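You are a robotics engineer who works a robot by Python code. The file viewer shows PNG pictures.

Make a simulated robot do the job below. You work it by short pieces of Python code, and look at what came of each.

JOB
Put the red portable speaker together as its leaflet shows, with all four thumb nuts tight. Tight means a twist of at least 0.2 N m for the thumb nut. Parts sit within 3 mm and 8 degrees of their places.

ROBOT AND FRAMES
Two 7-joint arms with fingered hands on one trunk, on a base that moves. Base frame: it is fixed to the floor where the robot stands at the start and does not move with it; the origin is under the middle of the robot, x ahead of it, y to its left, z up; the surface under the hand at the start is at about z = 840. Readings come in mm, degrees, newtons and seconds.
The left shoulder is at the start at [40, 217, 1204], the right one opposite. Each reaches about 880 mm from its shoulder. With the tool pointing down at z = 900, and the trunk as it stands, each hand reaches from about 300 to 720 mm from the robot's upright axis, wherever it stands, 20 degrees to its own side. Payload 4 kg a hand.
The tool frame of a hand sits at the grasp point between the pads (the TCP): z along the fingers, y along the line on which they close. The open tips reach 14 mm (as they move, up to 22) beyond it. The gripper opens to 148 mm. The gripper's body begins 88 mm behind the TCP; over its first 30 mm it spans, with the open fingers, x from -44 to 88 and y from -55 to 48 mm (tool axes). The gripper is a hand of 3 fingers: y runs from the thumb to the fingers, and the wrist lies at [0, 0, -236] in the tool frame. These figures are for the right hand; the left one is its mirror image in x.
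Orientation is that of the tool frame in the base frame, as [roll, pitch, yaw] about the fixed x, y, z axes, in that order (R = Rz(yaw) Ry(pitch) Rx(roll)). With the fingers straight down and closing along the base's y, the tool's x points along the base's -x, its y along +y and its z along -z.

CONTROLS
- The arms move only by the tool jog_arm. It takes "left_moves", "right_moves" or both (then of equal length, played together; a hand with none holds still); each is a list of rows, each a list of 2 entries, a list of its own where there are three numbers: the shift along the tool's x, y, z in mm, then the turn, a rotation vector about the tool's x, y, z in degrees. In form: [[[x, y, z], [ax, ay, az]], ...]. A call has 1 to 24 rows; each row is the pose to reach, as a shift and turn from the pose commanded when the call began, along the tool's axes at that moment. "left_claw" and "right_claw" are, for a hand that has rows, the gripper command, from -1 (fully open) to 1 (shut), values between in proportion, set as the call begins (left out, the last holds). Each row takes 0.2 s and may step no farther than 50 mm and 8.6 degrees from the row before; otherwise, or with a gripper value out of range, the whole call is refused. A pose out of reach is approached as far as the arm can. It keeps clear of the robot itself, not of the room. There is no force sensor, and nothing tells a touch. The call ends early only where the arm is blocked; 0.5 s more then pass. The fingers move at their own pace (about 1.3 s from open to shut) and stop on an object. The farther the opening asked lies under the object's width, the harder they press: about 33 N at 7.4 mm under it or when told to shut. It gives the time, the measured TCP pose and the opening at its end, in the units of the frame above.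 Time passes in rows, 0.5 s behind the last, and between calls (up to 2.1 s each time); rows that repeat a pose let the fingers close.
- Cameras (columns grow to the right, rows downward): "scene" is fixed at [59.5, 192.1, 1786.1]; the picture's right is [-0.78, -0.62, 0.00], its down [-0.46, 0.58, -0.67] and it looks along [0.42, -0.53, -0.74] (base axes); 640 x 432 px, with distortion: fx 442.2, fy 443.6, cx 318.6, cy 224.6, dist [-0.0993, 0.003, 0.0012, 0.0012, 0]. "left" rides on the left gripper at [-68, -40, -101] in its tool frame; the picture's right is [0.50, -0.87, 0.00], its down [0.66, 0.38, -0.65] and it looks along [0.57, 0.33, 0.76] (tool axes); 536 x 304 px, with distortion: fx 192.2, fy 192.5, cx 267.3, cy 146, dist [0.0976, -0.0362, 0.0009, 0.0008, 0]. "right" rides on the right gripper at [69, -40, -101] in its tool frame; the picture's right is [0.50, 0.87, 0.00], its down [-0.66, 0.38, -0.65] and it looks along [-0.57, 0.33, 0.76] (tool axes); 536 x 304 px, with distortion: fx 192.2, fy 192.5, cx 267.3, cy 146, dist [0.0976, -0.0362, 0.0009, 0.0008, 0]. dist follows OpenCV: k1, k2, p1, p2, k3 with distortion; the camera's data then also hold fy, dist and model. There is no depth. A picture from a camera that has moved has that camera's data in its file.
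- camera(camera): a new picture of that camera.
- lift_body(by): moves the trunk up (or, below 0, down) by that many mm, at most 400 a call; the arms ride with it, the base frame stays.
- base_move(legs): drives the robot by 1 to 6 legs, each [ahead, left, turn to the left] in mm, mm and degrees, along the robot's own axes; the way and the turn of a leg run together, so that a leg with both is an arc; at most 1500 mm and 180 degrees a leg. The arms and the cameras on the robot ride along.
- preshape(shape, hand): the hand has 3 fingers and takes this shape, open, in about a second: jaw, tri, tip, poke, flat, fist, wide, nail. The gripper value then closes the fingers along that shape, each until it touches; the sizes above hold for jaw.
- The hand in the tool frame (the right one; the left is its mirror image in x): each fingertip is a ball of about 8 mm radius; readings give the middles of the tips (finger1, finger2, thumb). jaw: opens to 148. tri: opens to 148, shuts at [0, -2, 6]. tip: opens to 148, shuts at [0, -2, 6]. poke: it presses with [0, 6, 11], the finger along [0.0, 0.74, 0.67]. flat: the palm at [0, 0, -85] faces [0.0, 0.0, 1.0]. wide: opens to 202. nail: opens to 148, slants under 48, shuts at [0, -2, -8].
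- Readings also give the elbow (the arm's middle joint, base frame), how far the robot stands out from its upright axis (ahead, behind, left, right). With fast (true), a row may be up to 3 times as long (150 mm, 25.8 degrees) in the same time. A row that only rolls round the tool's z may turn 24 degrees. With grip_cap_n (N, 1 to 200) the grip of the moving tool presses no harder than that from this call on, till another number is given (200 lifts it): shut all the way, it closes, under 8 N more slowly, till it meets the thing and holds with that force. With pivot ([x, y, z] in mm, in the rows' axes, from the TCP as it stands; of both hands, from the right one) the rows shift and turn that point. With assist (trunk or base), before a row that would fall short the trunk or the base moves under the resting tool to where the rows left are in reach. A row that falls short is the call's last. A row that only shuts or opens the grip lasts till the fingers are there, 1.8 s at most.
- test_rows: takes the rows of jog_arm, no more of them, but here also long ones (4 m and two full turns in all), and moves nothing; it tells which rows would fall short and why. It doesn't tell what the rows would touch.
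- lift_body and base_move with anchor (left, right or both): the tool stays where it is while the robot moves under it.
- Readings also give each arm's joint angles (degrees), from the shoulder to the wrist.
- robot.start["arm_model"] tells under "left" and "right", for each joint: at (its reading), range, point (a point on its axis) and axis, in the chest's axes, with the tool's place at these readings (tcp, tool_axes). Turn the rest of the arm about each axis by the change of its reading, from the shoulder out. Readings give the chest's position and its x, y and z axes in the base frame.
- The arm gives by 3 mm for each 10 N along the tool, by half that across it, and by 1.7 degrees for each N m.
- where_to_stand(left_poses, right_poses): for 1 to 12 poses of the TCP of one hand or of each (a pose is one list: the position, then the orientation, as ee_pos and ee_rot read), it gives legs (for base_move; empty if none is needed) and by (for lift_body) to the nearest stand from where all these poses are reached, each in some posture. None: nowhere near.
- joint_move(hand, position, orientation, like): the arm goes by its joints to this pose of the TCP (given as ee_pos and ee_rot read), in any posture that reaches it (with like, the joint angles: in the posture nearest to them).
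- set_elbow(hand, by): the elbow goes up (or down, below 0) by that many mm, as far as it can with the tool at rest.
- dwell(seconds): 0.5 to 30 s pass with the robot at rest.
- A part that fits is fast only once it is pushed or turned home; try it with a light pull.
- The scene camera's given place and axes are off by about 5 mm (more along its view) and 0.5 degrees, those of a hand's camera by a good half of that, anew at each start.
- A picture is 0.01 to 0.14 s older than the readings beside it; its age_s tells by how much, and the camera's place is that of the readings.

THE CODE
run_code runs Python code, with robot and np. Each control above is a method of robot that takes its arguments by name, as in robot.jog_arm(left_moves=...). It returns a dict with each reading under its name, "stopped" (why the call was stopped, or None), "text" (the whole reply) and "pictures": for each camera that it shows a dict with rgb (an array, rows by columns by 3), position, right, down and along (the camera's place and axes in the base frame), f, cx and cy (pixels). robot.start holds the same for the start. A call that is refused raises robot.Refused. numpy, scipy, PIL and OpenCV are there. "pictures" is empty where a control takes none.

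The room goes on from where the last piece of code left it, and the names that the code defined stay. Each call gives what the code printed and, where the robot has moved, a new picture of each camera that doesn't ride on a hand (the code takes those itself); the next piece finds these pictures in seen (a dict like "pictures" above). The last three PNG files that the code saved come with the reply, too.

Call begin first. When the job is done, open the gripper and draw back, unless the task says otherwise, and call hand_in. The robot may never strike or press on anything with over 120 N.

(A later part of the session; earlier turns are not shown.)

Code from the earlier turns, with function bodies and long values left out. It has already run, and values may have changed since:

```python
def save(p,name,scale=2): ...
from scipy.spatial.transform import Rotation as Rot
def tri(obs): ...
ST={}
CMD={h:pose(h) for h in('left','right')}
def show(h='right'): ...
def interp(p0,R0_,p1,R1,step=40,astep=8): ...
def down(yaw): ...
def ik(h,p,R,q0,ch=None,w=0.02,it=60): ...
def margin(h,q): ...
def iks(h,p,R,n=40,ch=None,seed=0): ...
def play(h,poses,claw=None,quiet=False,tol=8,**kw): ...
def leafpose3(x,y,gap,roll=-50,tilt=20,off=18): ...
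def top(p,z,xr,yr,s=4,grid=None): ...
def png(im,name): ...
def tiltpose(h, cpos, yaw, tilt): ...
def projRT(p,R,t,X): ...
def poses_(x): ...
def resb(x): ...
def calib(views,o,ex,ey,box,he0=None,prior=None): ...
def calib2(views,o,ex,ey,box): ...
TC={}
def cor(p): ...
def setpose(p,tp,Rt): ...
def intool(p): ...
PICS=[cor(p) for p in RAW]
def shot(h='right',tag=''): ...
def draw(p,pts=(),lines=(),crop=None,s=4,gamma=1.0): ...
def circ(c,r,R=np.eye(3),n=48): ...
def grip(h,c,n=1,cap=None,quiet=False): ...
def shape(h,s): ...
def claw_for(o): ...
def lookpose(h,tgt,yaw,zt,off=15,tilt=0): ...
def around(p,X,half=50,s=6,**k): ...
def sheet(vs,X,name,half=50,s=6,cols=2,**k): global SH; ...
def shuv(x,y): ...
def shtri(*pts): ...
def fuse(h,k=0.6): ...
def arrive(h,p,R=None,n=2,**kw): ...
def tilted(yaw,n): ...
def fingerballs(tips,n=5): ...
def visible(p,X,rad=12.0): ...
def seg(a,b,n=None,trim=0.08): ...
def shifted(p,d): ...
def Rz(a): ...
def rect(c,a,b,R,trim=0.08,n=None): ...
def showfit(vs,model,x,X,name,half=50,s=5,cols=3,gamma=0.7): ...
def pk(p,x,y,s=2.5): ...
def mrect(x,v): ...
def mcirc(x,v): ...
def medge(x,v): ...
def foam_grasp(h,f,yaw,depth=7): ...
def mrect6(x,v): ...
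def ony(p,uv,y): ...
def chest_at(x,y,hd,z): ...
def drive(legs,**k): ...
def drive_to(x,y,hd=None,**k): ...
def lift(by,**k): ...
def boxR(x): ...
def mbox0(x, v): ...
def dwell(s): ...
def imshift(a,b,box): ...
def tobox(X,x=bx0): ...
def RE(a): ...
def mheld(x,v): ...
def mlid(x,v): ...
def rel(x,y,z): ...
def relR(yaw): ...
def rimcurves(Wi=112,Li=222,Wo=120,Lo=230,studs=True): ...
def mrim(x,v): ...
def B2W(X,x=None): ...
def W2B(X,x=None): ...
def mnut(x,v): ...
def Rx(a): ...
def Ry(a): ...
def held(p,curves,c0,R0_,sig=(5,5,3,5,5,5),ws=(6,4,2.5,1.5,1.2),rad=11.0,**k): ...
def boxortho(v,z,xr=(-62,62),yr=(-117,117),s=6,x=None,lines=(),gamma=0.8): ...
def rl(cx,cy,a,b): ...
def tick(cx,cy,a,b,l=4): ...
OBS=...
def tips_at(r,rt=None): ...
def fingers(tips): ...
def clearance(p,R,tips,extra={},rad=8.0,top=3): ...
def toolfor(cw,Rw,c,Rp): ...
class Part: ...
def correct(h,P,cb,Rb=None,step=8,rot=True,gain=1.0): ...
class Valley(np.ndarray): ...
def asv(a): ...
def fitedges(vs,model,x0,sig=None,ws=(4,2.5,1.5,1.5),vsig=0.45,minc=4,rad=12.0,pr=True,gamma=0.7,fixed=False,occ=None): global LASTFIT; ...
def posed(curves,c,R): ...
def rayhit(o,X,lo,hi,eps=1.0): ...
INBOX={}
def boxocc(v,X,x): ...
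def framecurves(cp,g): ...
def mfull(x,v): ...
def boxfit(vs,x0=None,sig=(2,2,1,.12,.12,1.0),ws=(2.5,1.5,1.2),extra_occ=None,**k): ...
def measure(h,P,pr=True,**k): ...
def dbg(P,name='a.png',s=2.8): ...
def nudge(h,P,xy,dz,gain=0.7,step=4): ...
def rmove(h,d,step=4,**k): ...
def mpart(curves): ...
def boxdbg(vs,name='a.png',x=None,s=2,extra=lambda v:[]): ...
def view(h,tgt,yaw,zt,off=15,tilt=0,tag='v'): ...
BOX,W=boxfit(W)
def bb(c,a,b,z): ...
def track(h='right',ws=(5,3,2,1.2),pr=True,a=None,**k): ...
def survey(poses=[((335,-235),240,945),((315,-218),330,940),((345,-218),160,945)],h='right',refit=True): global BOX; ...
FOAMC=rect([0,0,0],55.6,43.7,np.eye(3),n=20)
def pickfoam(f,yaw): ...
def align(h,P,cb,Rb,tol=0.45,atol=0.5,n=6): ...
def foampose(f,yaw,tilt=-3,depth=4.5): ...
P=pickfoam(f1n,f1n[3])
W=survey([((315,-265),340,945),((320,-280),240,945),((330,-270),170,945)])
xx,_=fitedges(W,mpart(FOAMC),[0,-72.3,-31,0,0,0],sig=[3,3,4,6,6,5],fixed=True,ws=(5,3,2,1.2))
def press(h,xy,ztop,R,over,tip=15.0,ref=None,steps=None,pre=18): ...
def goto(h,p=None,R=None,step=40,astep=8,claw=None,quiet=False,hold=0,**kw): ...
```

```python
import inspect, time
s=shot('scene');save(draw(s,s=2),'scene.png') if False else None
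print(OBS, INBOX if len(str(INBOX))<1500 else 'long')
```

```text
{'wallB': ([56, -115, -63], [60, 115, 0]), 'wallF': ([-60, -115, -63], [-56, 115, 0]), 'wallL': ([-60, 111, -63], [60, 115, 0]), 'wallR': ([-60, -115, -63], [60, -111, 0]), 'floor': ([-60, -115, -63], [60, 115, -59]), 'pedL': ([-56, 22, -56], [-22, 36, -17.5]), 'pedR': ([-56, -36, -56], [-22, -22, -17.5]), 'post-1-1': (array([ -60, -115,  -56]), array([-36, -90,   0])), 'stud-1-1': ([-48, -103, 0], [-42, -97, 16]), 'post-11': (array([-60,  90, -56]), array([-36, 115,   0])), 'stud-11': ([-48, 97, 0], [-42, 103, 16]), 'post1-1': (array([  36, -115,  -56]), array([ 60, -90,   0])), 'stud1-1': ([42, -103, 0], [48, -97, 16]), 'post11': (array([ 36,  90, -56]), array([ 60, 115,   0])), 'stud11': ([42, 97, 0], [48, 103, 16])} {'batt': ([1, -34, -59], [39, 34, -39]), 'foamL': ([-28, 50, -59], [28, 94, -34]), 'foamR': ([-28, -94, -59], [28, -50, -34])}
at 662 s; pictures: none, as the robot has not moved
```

```python
s=shot('scene');png(draw(s,s=2),'scene.png')
print([ (p['id'],p['h'],p['tag']) for p in PICS if p['tag'] not in ('','servo','press','box5')][:400])
```

```text
[(5, 'right', 'leaf'), (6, 'right', 'leaf'), (7, 'right', 'leaf'), (8, 'right', 'leaf'), (9, 'right', 'leaf'), (10, 'right', 'leaf'), (11, 'right', 'leaf'), (12, 'right', 'leaf'), (13, 'right', 'leaf'), (14, 'right', 'leaf'), (15, 'right', 'survey'), (16, 'left', 'survey'), (17, 'left', 'survey'), (18, 'left', 'survey'), (19, 'left', 'survey'), (20, 'left', 'survey'), (21, 'right', 'survey'), (22, 'right', 'survey'), (23, 'right', 'survey'), (24, 'right', 'baffle'), (25, 'right', 'baffle'), (26, 'right', 'cal'), (27, 'right', 'cal'), (28, 'right', 'cal'), (29, 'right', 'cal'), (30, 'right', 'cal'), (31, 'right', 'cal'), (32, 'left', 'cal'),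 (33, 'left', 'cal'), (34, 'left', 'cal'), (35, 'left', 'cal'), (36, 'left', 'cal'), (37, 'left', 'cal'), (38, 'left', 'cal'), (39, 'left', 'cal'), (46, 'left', 'pcb'), (47, 'left', 'pcb'), (48, 'left', 'pcb'), (49, 'left', 'pcb'), (50, 'right', 'box'), (51, 'right', 'box'), (65, 'left', 'put'), (66, 'left', 'put'), (67, 'left', 'put'), (68, 'left', 'put'), (71, 'left', 'foam'), (72, 'left', 'foam'), (107, 'right', 'box'), (108, 'right', 'box'), (109, 'right', 'box'), (115, 'right', 'boxheld'), (116, 'right', 'boxheld'), (139, 'right', 'box2'), (140, 'right', 'box2'), (141, 'right', 'box3'), (142, 'right', 'box3'), (143, 'right', 'box3'), (144, 'right', 'box3'), (145, 'right', 'box3'), (146, 'right', 'box3'), (147, 'right', 'box3'), (156, 'right', 'batt'), (157, 'right', 'batt'), (158, 'right', 'batt'), (195, 'right', 'box4'), (196, 'right', 'box4'), (197, 'right', 'box4'), (198, 'right', 'box4'), (199, 'right', 'box4'), (200, 'right', 'box4'), (203, 'right', 'track'), (204, 'right', 'track'), (205, 'right', 'track'), (206, 'right', 'track'), (207, 'right', 'track')]
at 662 s; pictures: scene.png
```

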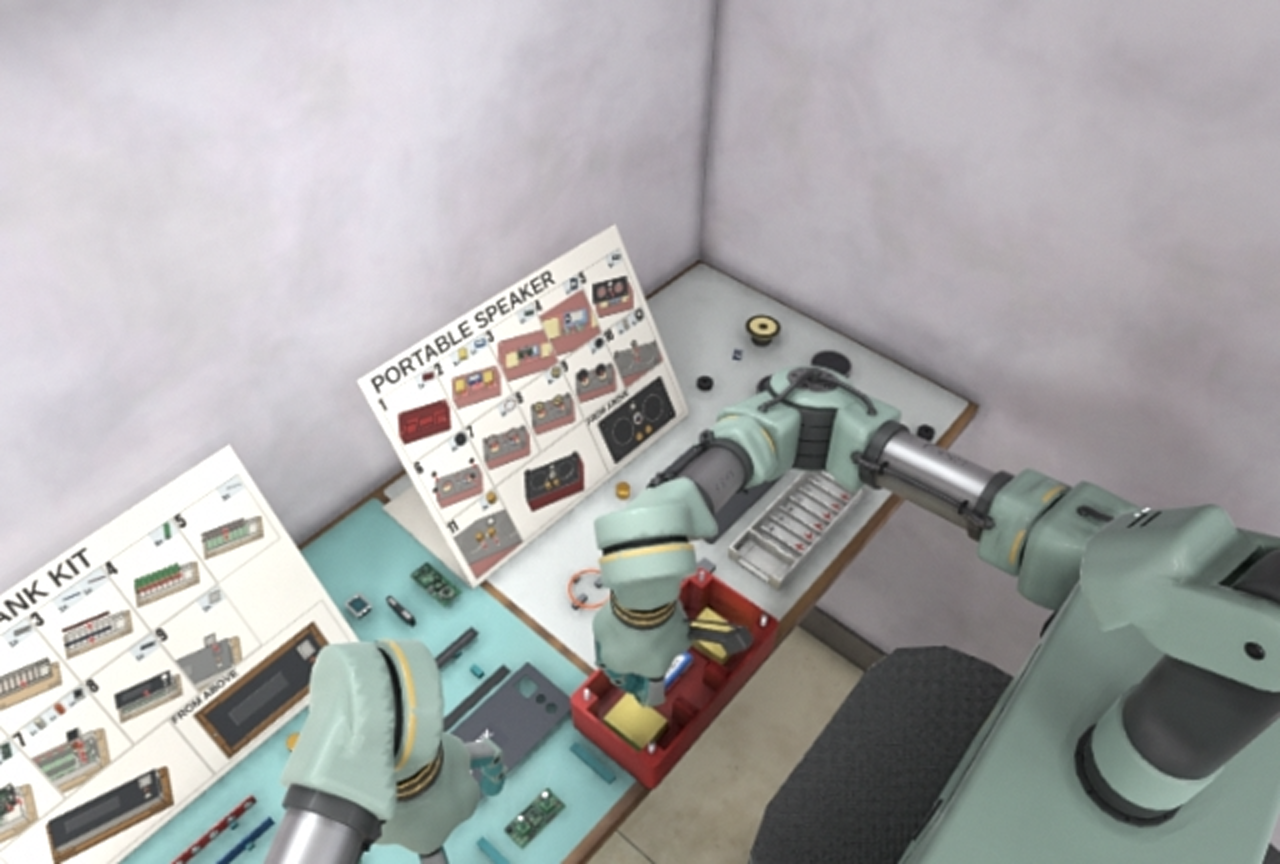

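```python
png(np.vstack([np.hstack([draw(PICS[i],s=1.5) for i in r]) for r in [(5,6),(7,8),(9,10)]]),'a.png')
png(np.vstack([np.hstack([draw(PICS[i],s=1.5) for i in r]) for r in [(11,12),(13,14)]]),'b.png')
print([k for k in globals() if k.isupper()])
```

```text
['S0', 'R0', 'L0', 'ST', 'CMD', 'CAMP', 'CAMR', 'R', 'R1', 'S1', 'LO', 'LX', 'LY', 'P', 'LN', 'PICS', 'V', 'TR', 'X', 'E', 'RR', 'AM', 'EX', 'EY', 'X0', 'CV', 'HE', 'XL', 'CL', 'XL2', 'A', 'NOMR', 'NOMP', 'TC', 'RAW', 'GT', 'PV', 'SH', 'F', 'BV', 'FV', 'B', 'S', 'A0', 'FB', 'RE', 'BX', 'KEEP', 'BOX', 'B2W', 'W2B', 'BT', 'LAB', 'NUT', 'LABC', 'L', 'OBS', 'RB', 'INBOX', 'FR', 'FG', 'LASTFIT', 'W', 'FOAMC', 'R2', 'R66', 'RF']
at 662 s; pictures: a.png, b.png
```

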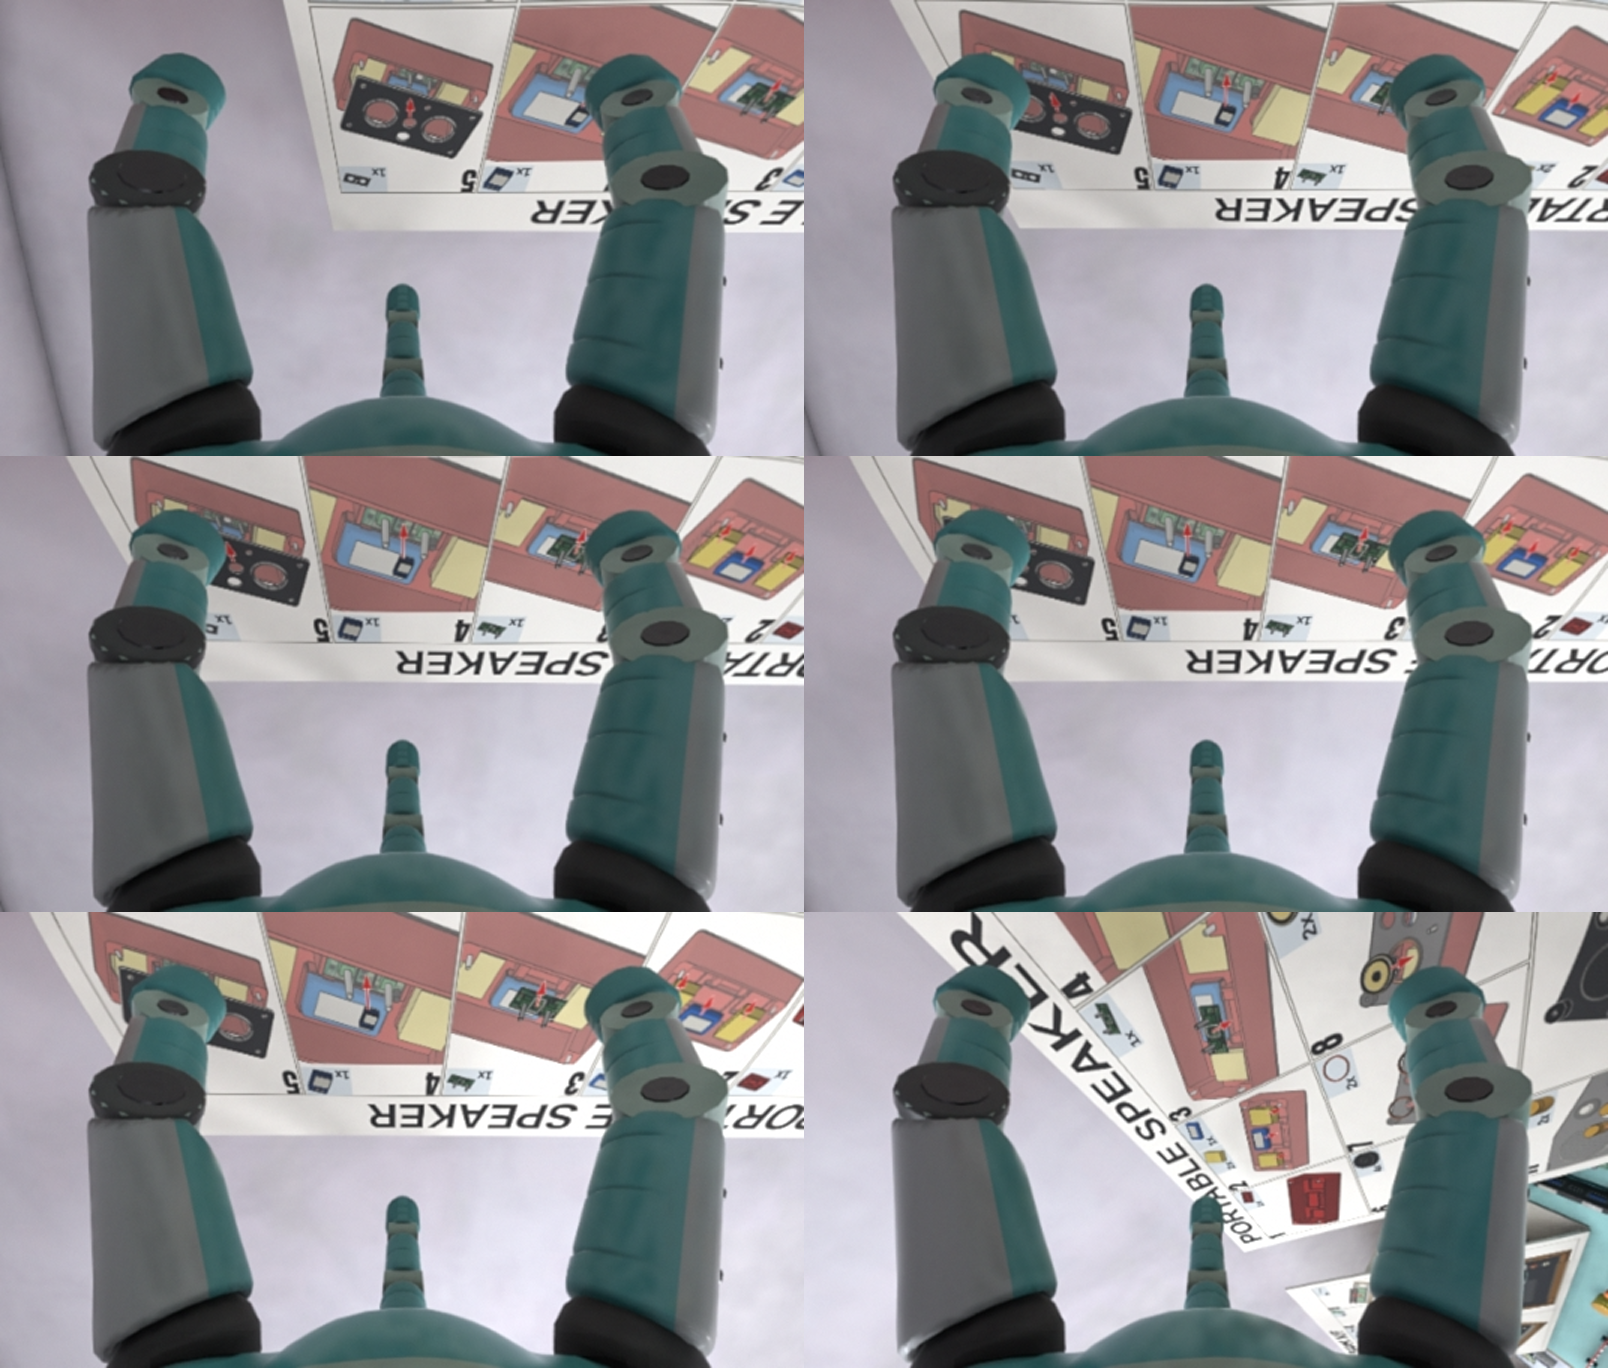

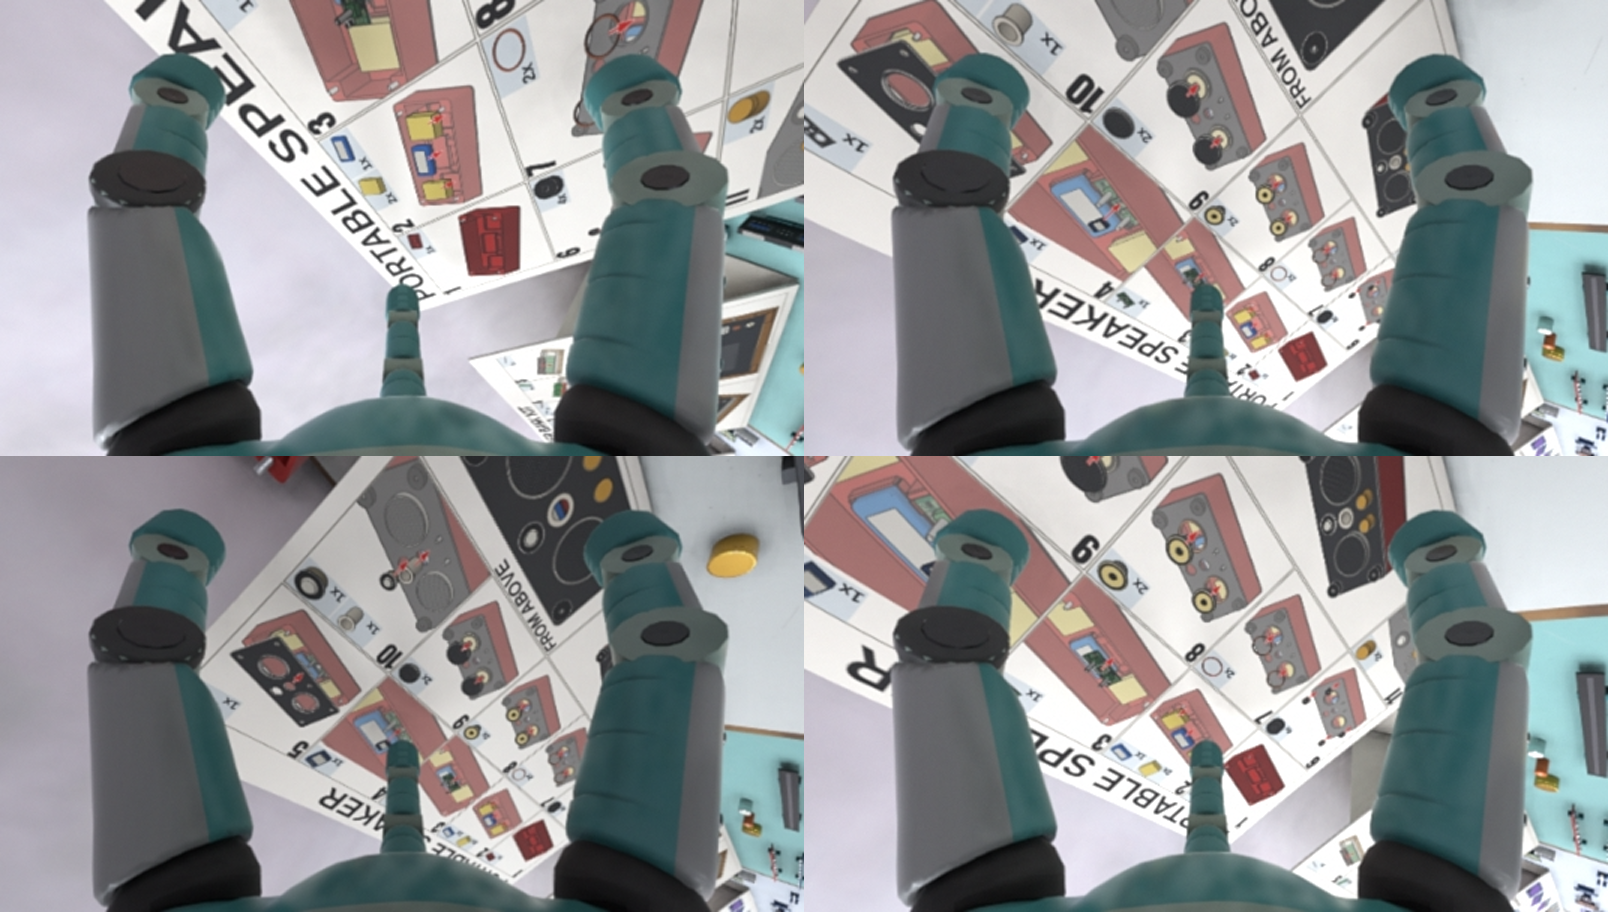

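```python
h='right'
goto(h,B2W([-22,-29,60]),down(177.5),quiet=True)
grip(h,claw_for(100),n=3,cap=30)
t=np.array(ST['right_fingertips']);print(t)
a=arrive(h,B2W([-22,-29,25]),down(177.5),n=1)
print(W2B(t@a['tR'].T+a['tp']))
x,_=boxfit([a]);print(x[:6]-BOX[:6])
print(clearance(B2W([-22,-29,-2]),down(177.5),t))
png(draw(a,s=2,gamma=.7),'a.png')
```

```text
right jaw claw -0.351 open 97.2 [[50.0, 28.6, 5.8], [-49.8, 28.9, 6.1], [0.5, -58.9, 5.9]]
[[ 50.   28.6   5.8]
 [-49.8  28.9   6.1]
 [  0.5 -58.9   5.9]]
arrive right [ 295.  -249.8  926.3] err [ 0.1 -0.2 -0.3] [-0.1 -0.3 -0. ] q [  76.   27.  -77.  125. -144.  128.  141.]
[[-71.9  -0.6  18.5]
 [ 27.9  -0.2  18.8]
 [-22.3 -88.1  18.9]]
fit [ 318.68 -221.02  901.57    0.06    0.05   -2.48] sd [0.06 0.09 0.11 0.07 0.08 0.06] n 181 med px 0.21
[ 0.5  0.6 -0.1  0.   0.   0.1]
[(4.0, 'wallF', 'f1', 'dist'), (5.5, 'post-1-1', 'th', 'dist'), (6.7, 'wallR', 'th', 'dist')]
at 666 s; pictures: scene, a.png
```

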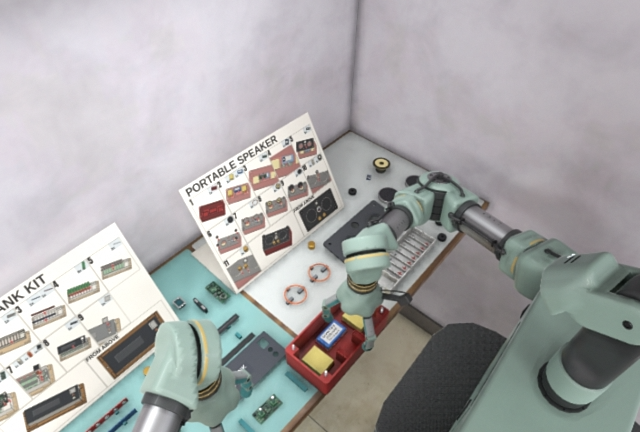

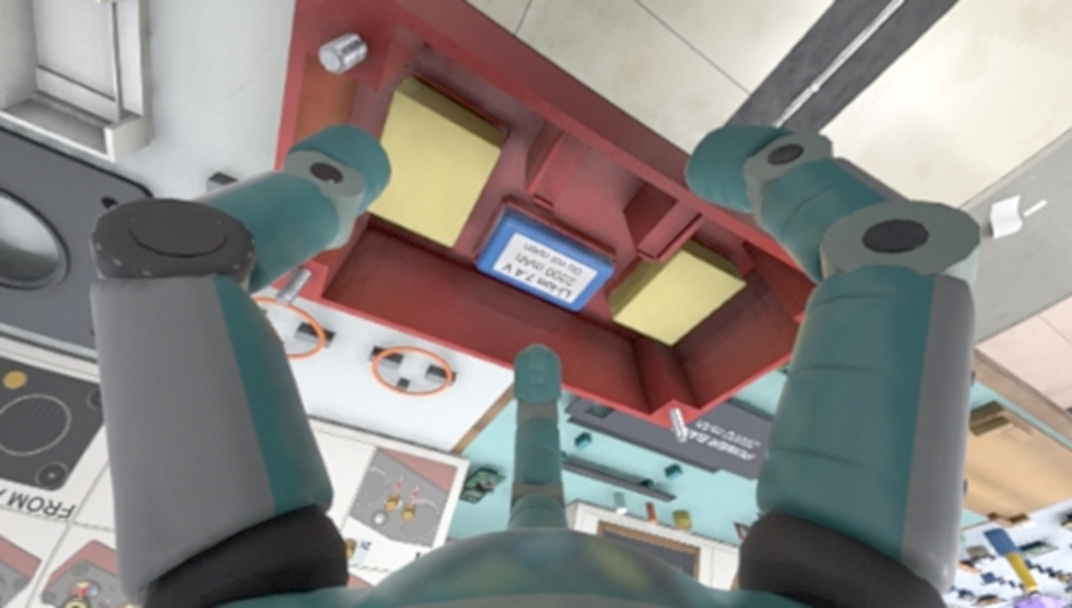

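```python
goto(h,B2W([-22,-29,-1]),step=8,quiet=True)
for d in (5,8,10):
    goto(h,B2W([-22+d,-29,-1]),step=2,quiet=True)
    a=shot(h);x,_=boxfit([a],sig=(4,3,.5,.1,.1,1.5),ws=(5,3,2,1.2),pr=False);print(d,x[:6]-BOX[:6],W2B(a['tp']))
png(draw(a,s=2,gamma=.7),'a.png')
```

```text
5 [ 0.4 -0.4  0.1  0.   0.1  0.2] [-17.9 -30.3  -2.2]
8 [ 0.1 -0.7  0.5  0.1  0.1  0.1] [-15.  -30.7  -2.1]
10 [-0.  -0.8  0.7  0.1 -0.   0.1] [-13.5 -30.9  -1.9]
at 670 s; pictures: scene, a.png
```

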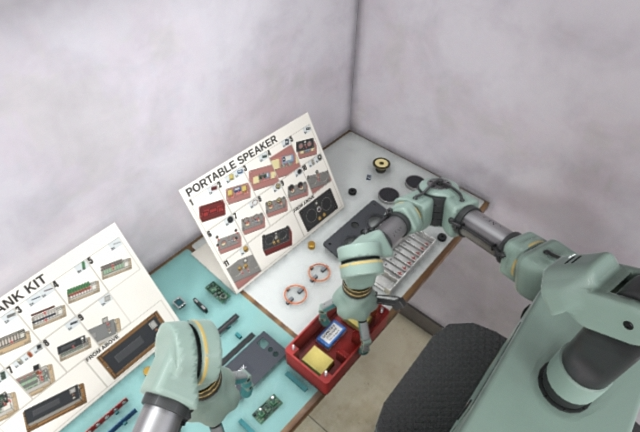

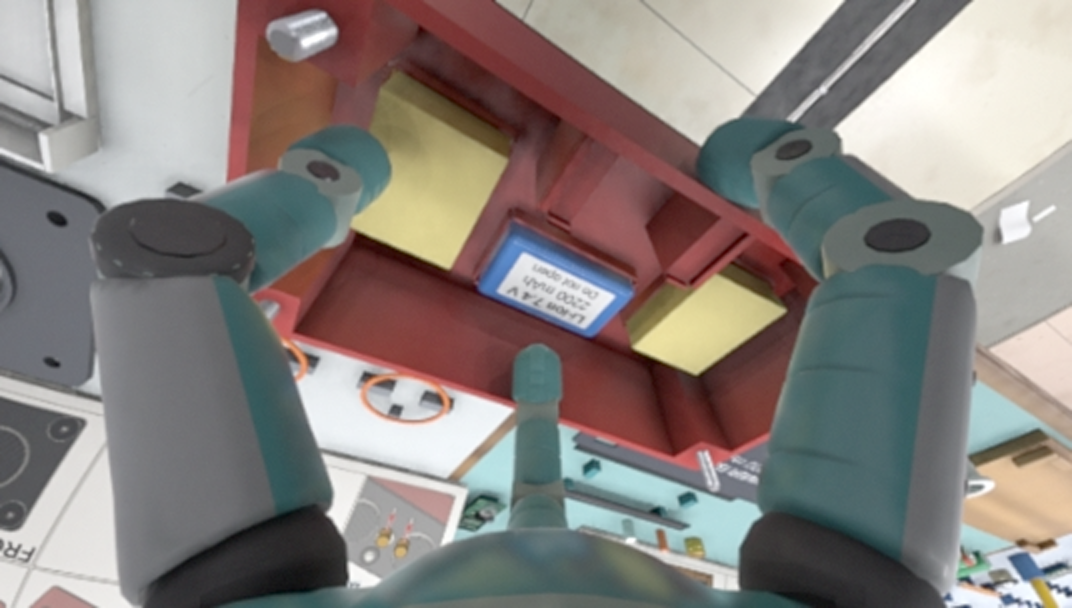

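```python
print(ST['right_fingertips'])
for d in (12,14):
    goto(h,B2W([-22+d,-29,-1]),step=2,quiet=True)
    a=shot(h);x,_=boxfit([a],sig=(4,3,.5,.1,.1,1.5),ws=(5,3,2,1.2),pr=False);print(d,x[:6]-BOX[:6],W2B(a['tp']),a['tips'][0])
png(draw(a,s=2,gamma=.7),'a.png')
```

```text
[[51.3, 30.4, 5.3], [-49.8, 28.9, 6.1], [0.5, -58.9, 5.9]]
12 [-0.8  1.2  2.6 -0.2 -0.3 -0.4] [-12.5 -29.6  -2.9] [49.5 29.1  6.3]
14 [2.7 0.5 0.6 0.1 0.2 0.6] [ -9.7 -29.2  -2.1] [49.5 29.1  6.3]
at 671 s; pictures: scene, a.png
```

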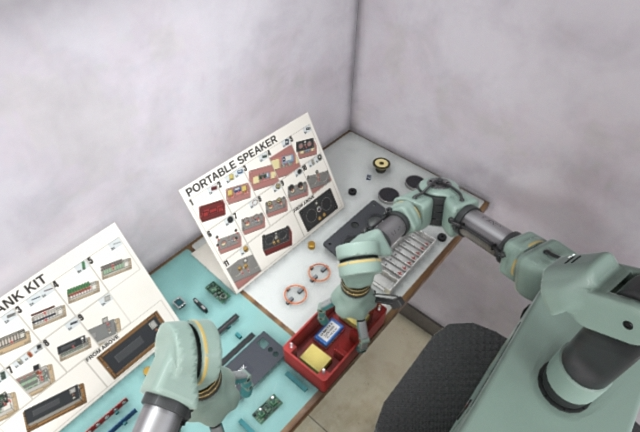

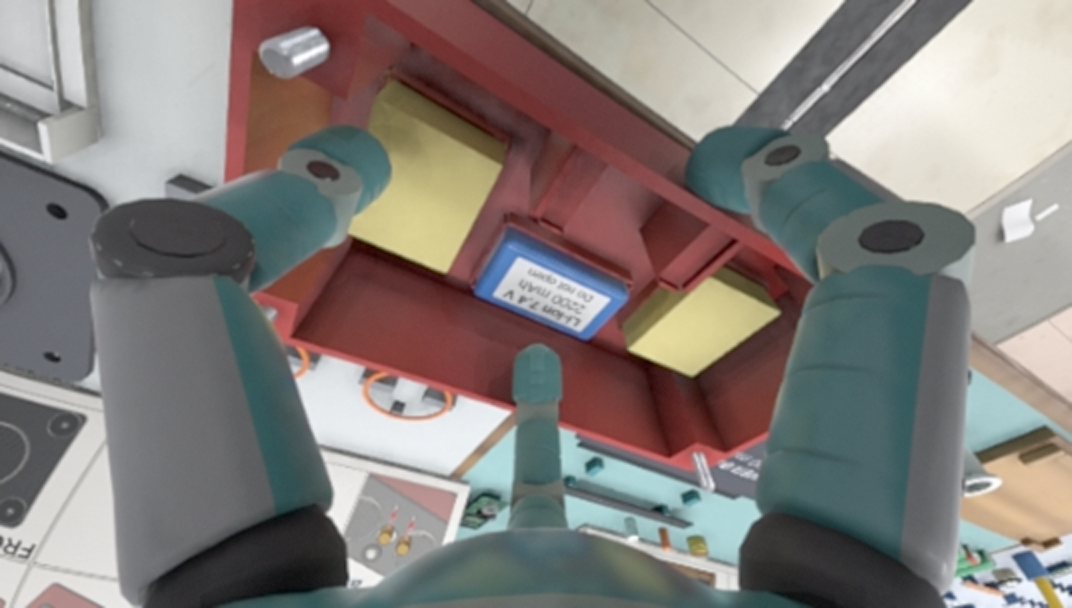

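```python
rmove(h,[-8,0,0]);rmove(h,[0,0,45],step=15)
grip(h,-1,n=2)
B0=BOX.copy();BOX[:2]+=(Rz(BOX[5])@[4,0,0])[:2]
W=survey();print(BOX[:6],BOX[:6]-B0[:6],'u',BOX[0]-(265.6+0.0578*(BOX[1]+200)))
png(np.vstack([draw(v,lines=mfull(BOX,v),s=2,gamma=.7) for v in W[:2]]),'a.png')
```

```text
right jaw claw -1 open 148.0 [[71.0, 40.8, 6.0], [-71.2, 41.4, 6.0], [0.1, -82.9, 6.9]]
282 [ 334. -311. 1046.] [  87.   25.  -87.  115. -130.  114.   81.]
283 [ 389. -218. 1041.] [  96.   22.  -99.  118. -119.   98.    4.]
284 [ 269. -232. 1046.] [  77.   21.  -75.  112. -145.  131.  150.]
fit [ 325.16 -222.29  901.79   -0.04    0.01   -2.21] sd [0.26 0.27 0.23 0.04 0.07 0.02] n 462 med px 0.19
[ 325.2 -222.3  901.8   -0.     0.    -2.2] [ 7.  -0.7  0.1 -0.1 -0.   0.4] u 60.844727236302674
at 685 s; pictures: scene, a.png
```

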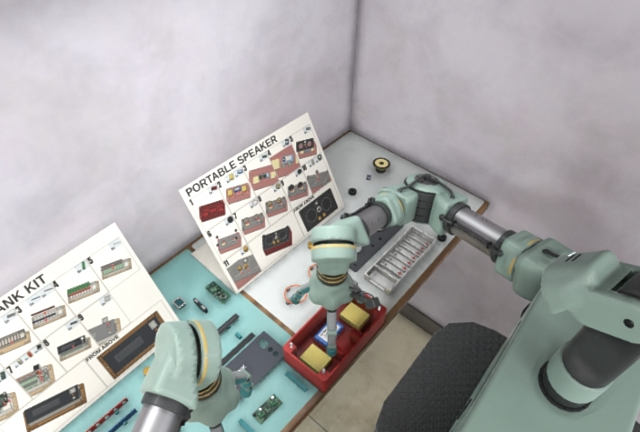

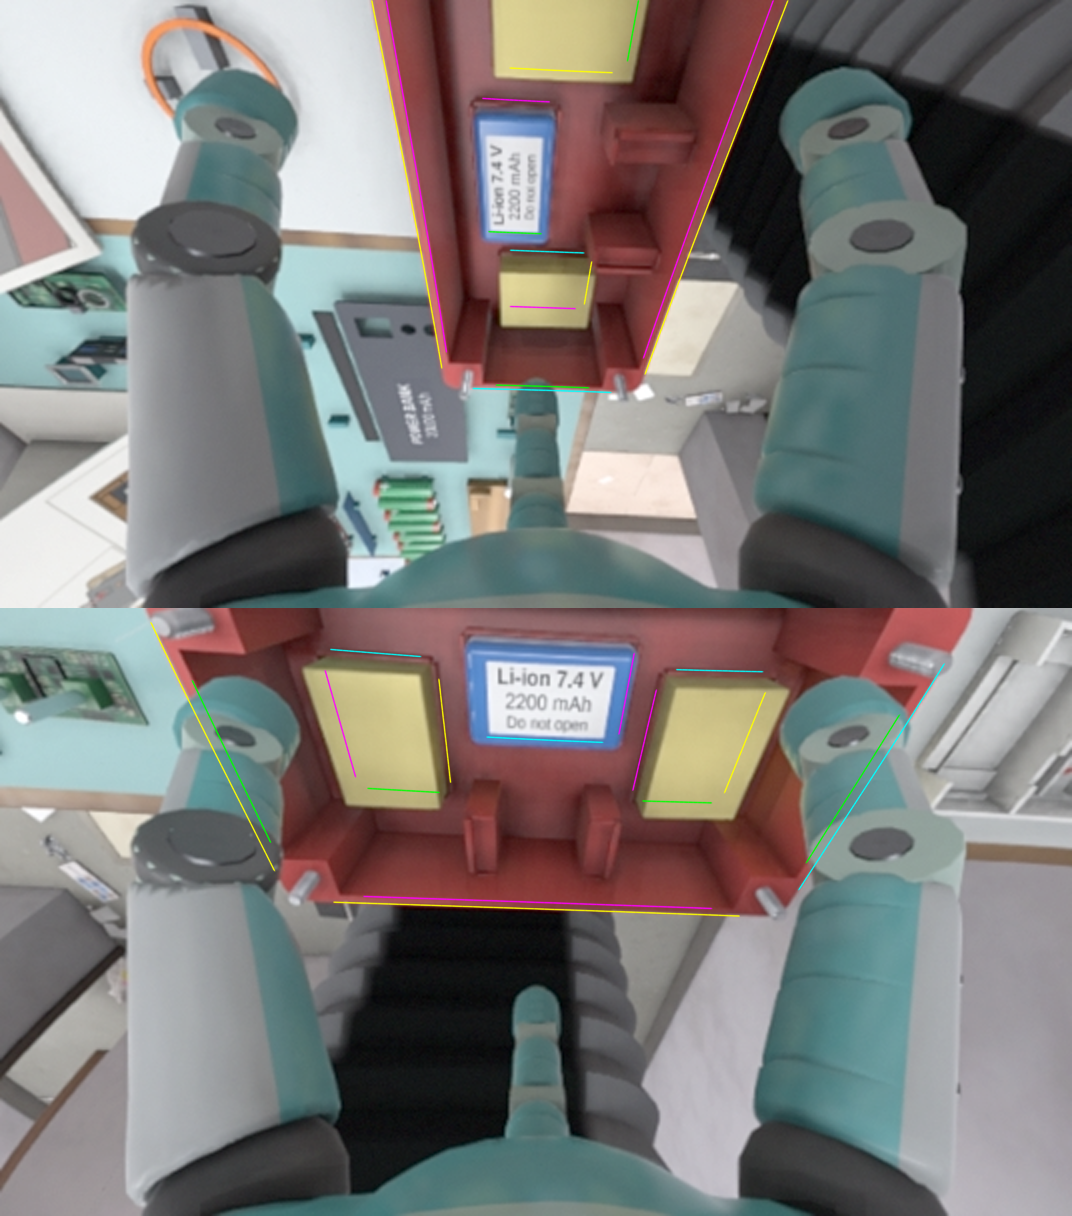

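```python
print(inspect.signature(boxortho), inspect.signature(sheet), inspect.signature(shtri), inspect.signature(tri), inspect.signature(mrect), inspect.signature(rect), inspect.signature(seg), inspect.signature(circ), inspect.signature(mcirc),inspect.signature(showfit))
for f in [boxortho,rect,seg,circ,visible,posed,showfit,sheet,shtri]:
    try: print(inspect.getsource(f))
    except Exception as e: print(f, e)
V=[]
for cam,yaw in [((-39,0),150),((-39,-10),240),((-30,0),330)]:
    R=down(yaw);c=R@TC[h][0];p=B2W([*cam,0])-c;p[2]=935
    goto(h,p,R,quiet=True,hold=2);a=shot(h,'ped');V.append(a);print(a['id'],W2B(a['position']))
x,V=boxfit(V);print(x[:6]-BOX[:6])
```

```text
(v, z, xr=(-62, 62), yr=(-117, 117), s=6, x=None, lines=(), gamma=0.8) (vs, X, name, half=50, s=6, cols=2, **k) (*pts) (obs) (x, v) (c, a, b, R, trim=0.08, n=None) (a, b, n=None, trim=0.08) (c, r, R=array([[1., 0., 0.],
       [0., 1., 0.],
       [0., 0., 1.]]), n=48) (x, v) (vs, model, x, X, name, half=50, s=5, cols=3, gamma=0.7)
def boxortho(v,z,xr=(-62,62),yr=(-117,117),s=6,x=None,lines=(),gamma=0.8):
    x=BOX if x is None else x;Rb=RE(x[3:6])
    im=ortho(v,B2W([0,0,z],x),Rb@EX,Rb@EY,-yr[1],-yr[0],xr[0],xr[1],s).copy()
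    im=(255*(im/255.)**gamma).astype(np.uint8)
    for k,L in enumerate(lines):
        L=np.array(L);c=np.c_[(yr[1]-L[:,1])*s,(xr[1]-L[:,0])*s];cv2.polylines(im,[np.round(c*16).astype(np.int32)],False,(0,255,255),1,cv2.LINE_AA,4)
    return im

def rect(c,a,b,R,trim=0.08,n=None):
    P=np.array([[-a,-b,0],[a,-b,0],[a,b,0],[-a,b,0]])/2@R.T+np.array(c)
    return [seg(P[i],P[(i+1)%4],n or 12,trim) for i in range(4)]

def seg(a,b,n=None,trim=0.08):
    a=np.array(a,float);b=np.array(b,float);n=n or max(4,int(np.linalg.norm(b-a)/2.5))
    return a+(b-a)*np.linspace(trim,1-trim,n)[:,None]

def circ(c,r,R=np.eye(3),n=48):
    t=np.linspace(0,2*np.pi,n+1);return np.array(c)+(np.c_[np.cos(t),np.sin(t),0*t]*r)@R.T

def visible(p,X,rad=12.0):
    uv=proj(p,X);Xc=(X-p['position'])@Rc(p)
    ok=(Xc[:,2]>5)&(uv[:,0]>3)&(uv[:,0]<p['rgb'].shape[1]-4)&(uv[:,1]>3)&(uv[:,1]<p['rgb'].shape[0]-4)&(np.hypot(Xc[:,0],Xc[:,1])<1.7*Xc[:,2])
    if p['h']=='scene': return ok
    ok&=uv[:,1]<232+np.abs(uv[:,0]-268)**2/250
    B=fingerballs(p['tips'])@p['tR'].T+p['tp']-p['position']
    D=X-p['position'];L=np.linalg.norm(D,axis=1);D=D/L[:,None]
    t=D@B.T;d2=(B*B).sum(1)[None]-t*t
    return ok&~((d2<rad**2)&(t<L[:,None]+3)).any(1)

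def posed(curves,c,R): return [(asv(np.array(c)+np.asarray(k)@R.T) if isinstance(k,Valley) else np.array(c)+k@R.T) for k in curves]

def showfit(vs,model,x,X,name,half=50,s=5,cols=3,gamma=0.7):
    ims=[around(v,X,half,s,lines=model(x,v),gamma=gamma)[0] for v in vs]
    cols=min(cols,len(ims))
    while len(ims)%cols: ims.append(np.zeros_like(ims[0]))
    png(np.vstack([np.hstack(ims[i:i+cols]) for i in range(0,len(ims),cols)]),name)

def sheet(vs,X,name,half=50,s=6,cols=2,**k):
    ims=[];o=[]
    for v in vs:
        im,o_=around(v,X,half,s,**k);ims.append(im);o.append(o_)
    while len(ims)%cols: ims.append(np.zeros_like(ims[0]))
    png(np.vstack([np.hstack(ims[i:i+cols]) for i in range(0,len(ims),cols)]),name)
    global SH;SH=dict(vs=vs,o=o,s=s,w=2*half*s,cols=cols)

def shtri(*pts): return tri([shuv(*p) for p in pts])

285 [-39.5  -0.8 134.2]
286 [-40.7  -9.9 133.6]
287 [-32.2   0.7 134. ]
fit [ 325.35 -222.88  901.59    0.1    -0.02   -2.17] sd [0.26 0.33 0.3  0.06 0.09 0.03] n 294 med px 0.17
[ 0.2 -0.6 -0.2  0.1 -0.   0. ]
at 691 s; pictures: scene
```

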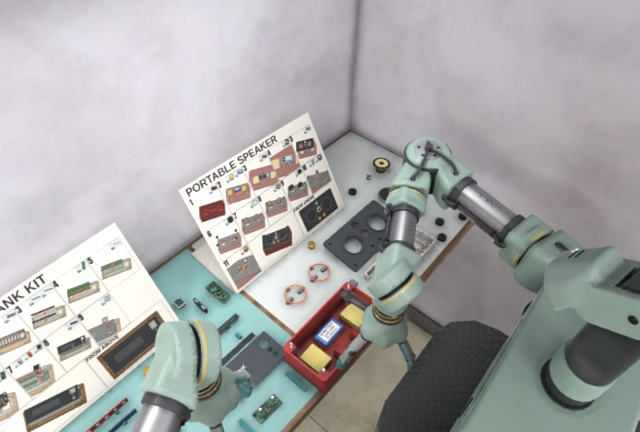

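```python
BOX[:6]=(BOX[:6]+x[:6])/2
ims=[]
for v in V+W:
    xq,_=boxfit([v],pr=False)
    ims.append(boxortho(v,-19,xr=(-66,-12),yr=(-45,45),s=8,x=xq,lines=rect([-39,0,0],30,64,np.eye(3),trim=0.0),gamma=0.6))
png(np.vstack([np.hstack(ims[i:i+2]) for i in (0,2,4)]),'a.png')
```

```text
at 691 s; pictures: a.png
```

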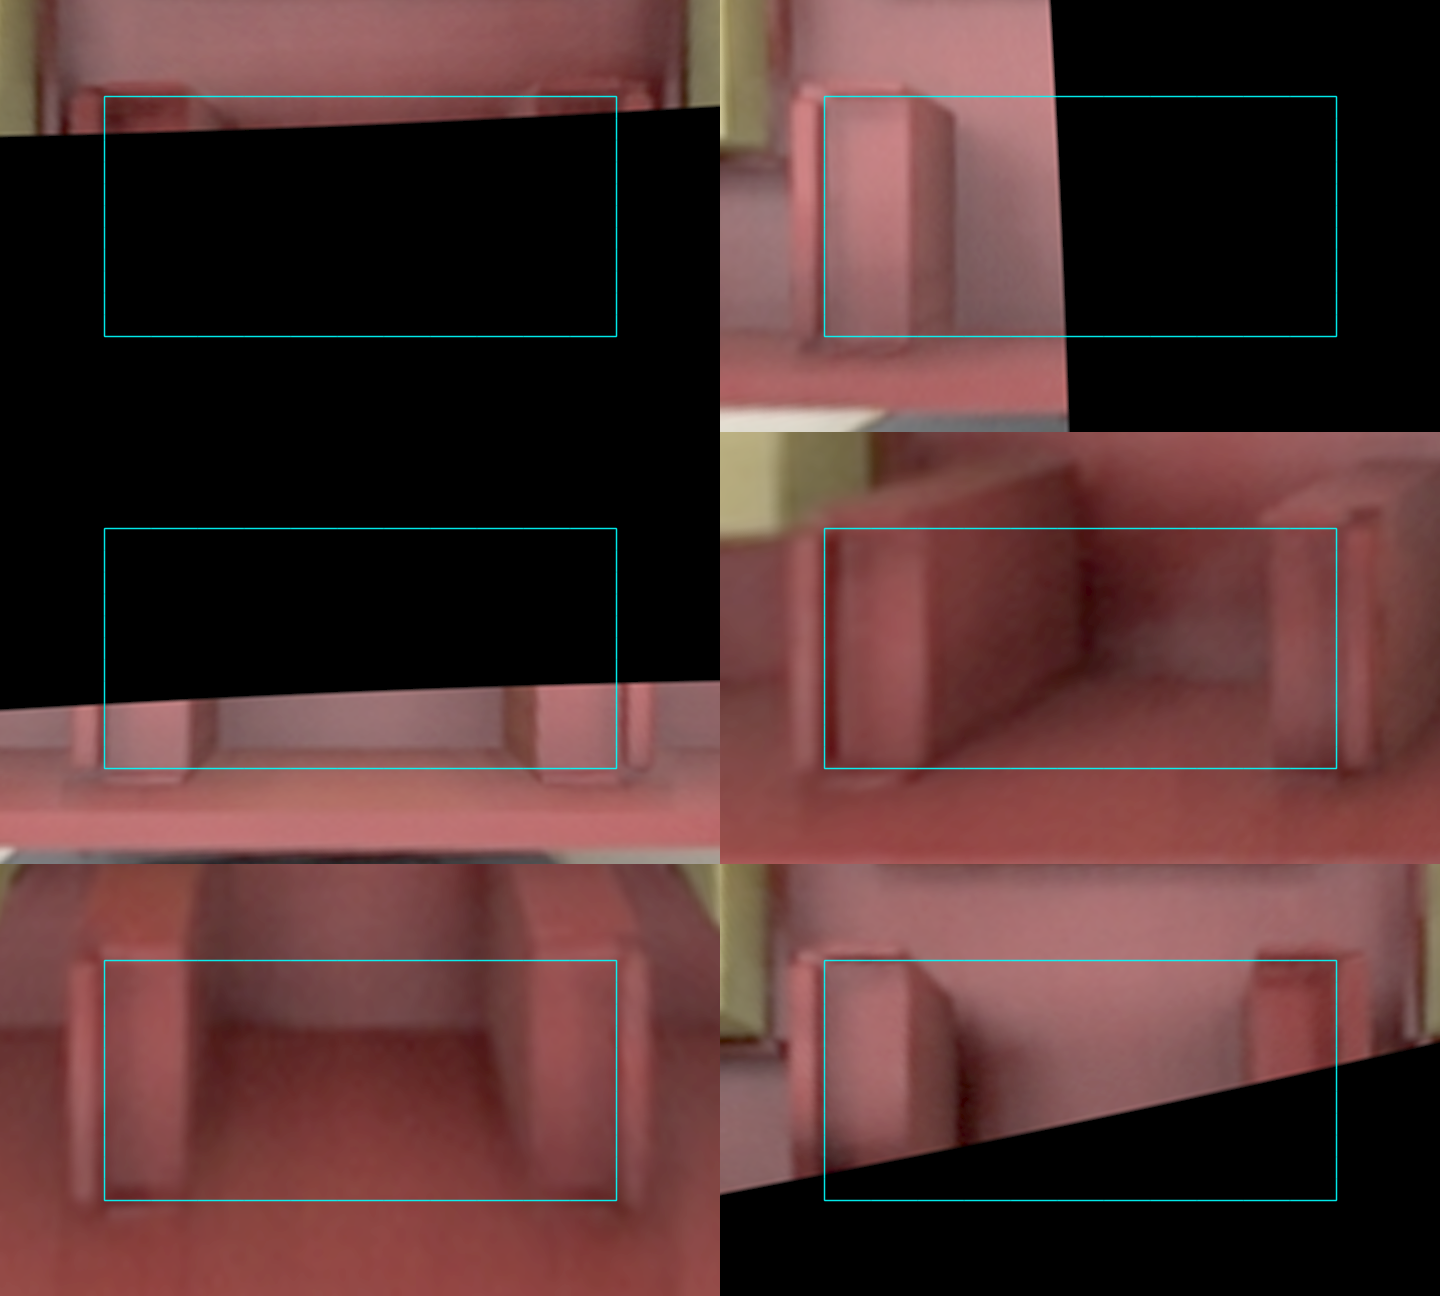

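```python
goto('right',[340,-400,1010],down(240),quiet=True)
h='left';grip(h,-1,n=2)
PV=[]
for yaw,off in [(-60,15),(-150,15),(25,15),(-190,25)]:
    PV.append(view(h,(342,-5),yaw,900,off,tag='pcb2'))
sheet(PV,[342,-5,845],'a.png',half=60,s=6,gamma=.7)
```

```text
left jaw claw -1 open 147.1 [[-70.9, 41.2, 5.8], [70.5, 41.0, 6.0], [0.2, -81.1, 6.2]]
288 [ 342.   58. 1004.] [  82.   38.  -91.  119. -132.  106.   79.]
289 [ 407.   -3. 1006.] [  93.   40. -106.  123. -123.   93.   -2.]
290 [ 279.   -0. 1005.] [  72.   39.  -76.  117. -143.  121.  150.]
291 [ 384.  -39. 1006.] [  98.   42. -112.  125. -120.   87.  -41.]
at 713 s; pictures: scene, a.png
```

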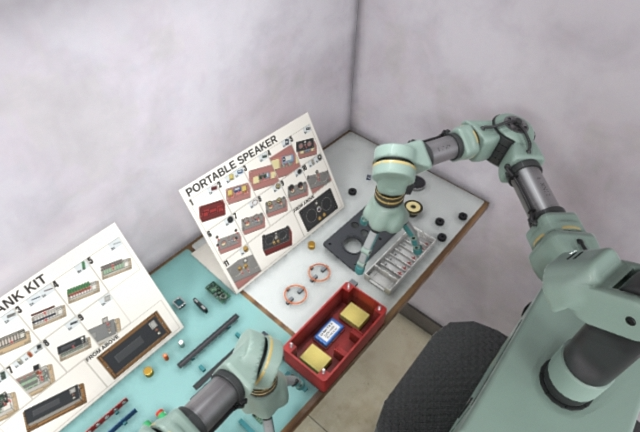

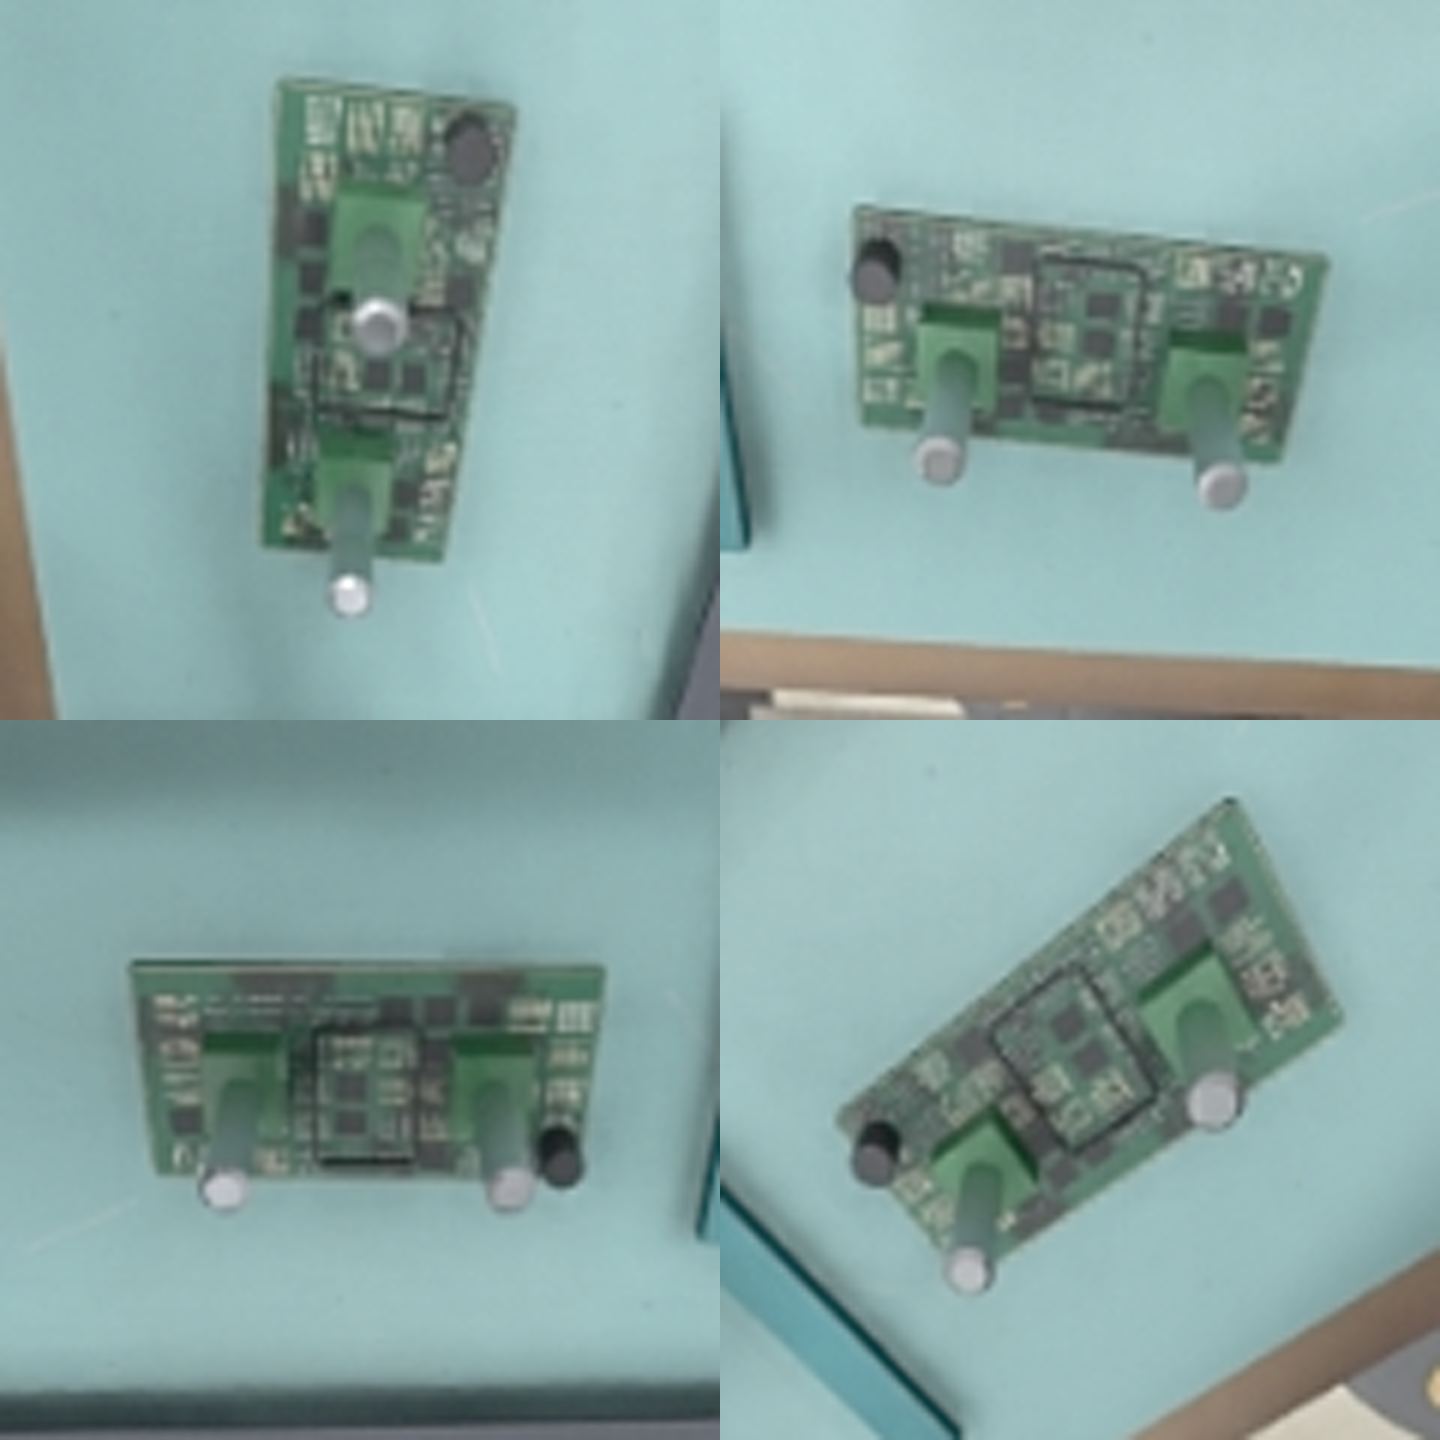

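```python
I3=np.eye(3)
def pcbcurves(a=30,b=64,sx=0,sy=17,sz=37,sr=2.9):
    return rect([0,0,0],a,b,I3,n=14)+[circ([sx,sy,sz],sr,n=20),circ([sx,-sy,sz],sr,n=20)]
def mp(x,v): return posed(pcbcurves(*x[6:12]),x[:3],RE(x[3:6]))
x,PVs=fitedges(PV,mp,[342,-5,840.2,0,0,-2,30,64,0,17,37,2.9],sig=(4,4,1,.3,.3,4,1,1,1,1,2,.3),ws=(4,2.5,1.5,1.2))
XP=x
def msock(y,v): return [asv(k) for k in posed(rect([y[0],y[1],y[2]],y[3],y[4],I3,n=10,trim=.15),XP[:3],RE(XP[3:6]))]
y,_=fitedges(PVs,msock,[2.5,0,0.7,20,14],sig=(2,1,1,2,2),ws=(2.5,1.5,1.2),fixed=True)
showfit(PVs,lambda x,v:mp(x,v)+msock(y,v),x,[342,-5,845],'a.png',half=60,s=6,cols=2)
```

```text
fit [343.04  -4.82 840.49   0.19  -0.08  -5.47  30.    64.    -1.06  16.98  36.47   2.96] sd [0.23 0.23 0.54 0.07 0.25 0.09 0.12 0.21 0.17 0.07 0.18 0.03] n 374 med px 0.20
fit [ 2.   -0.22  1.84 19.4  14.89] sd [0.04 0.04 0.11 0.08 0.09] n 155 med px 0.15
at 713 s; pictures: a.png
```

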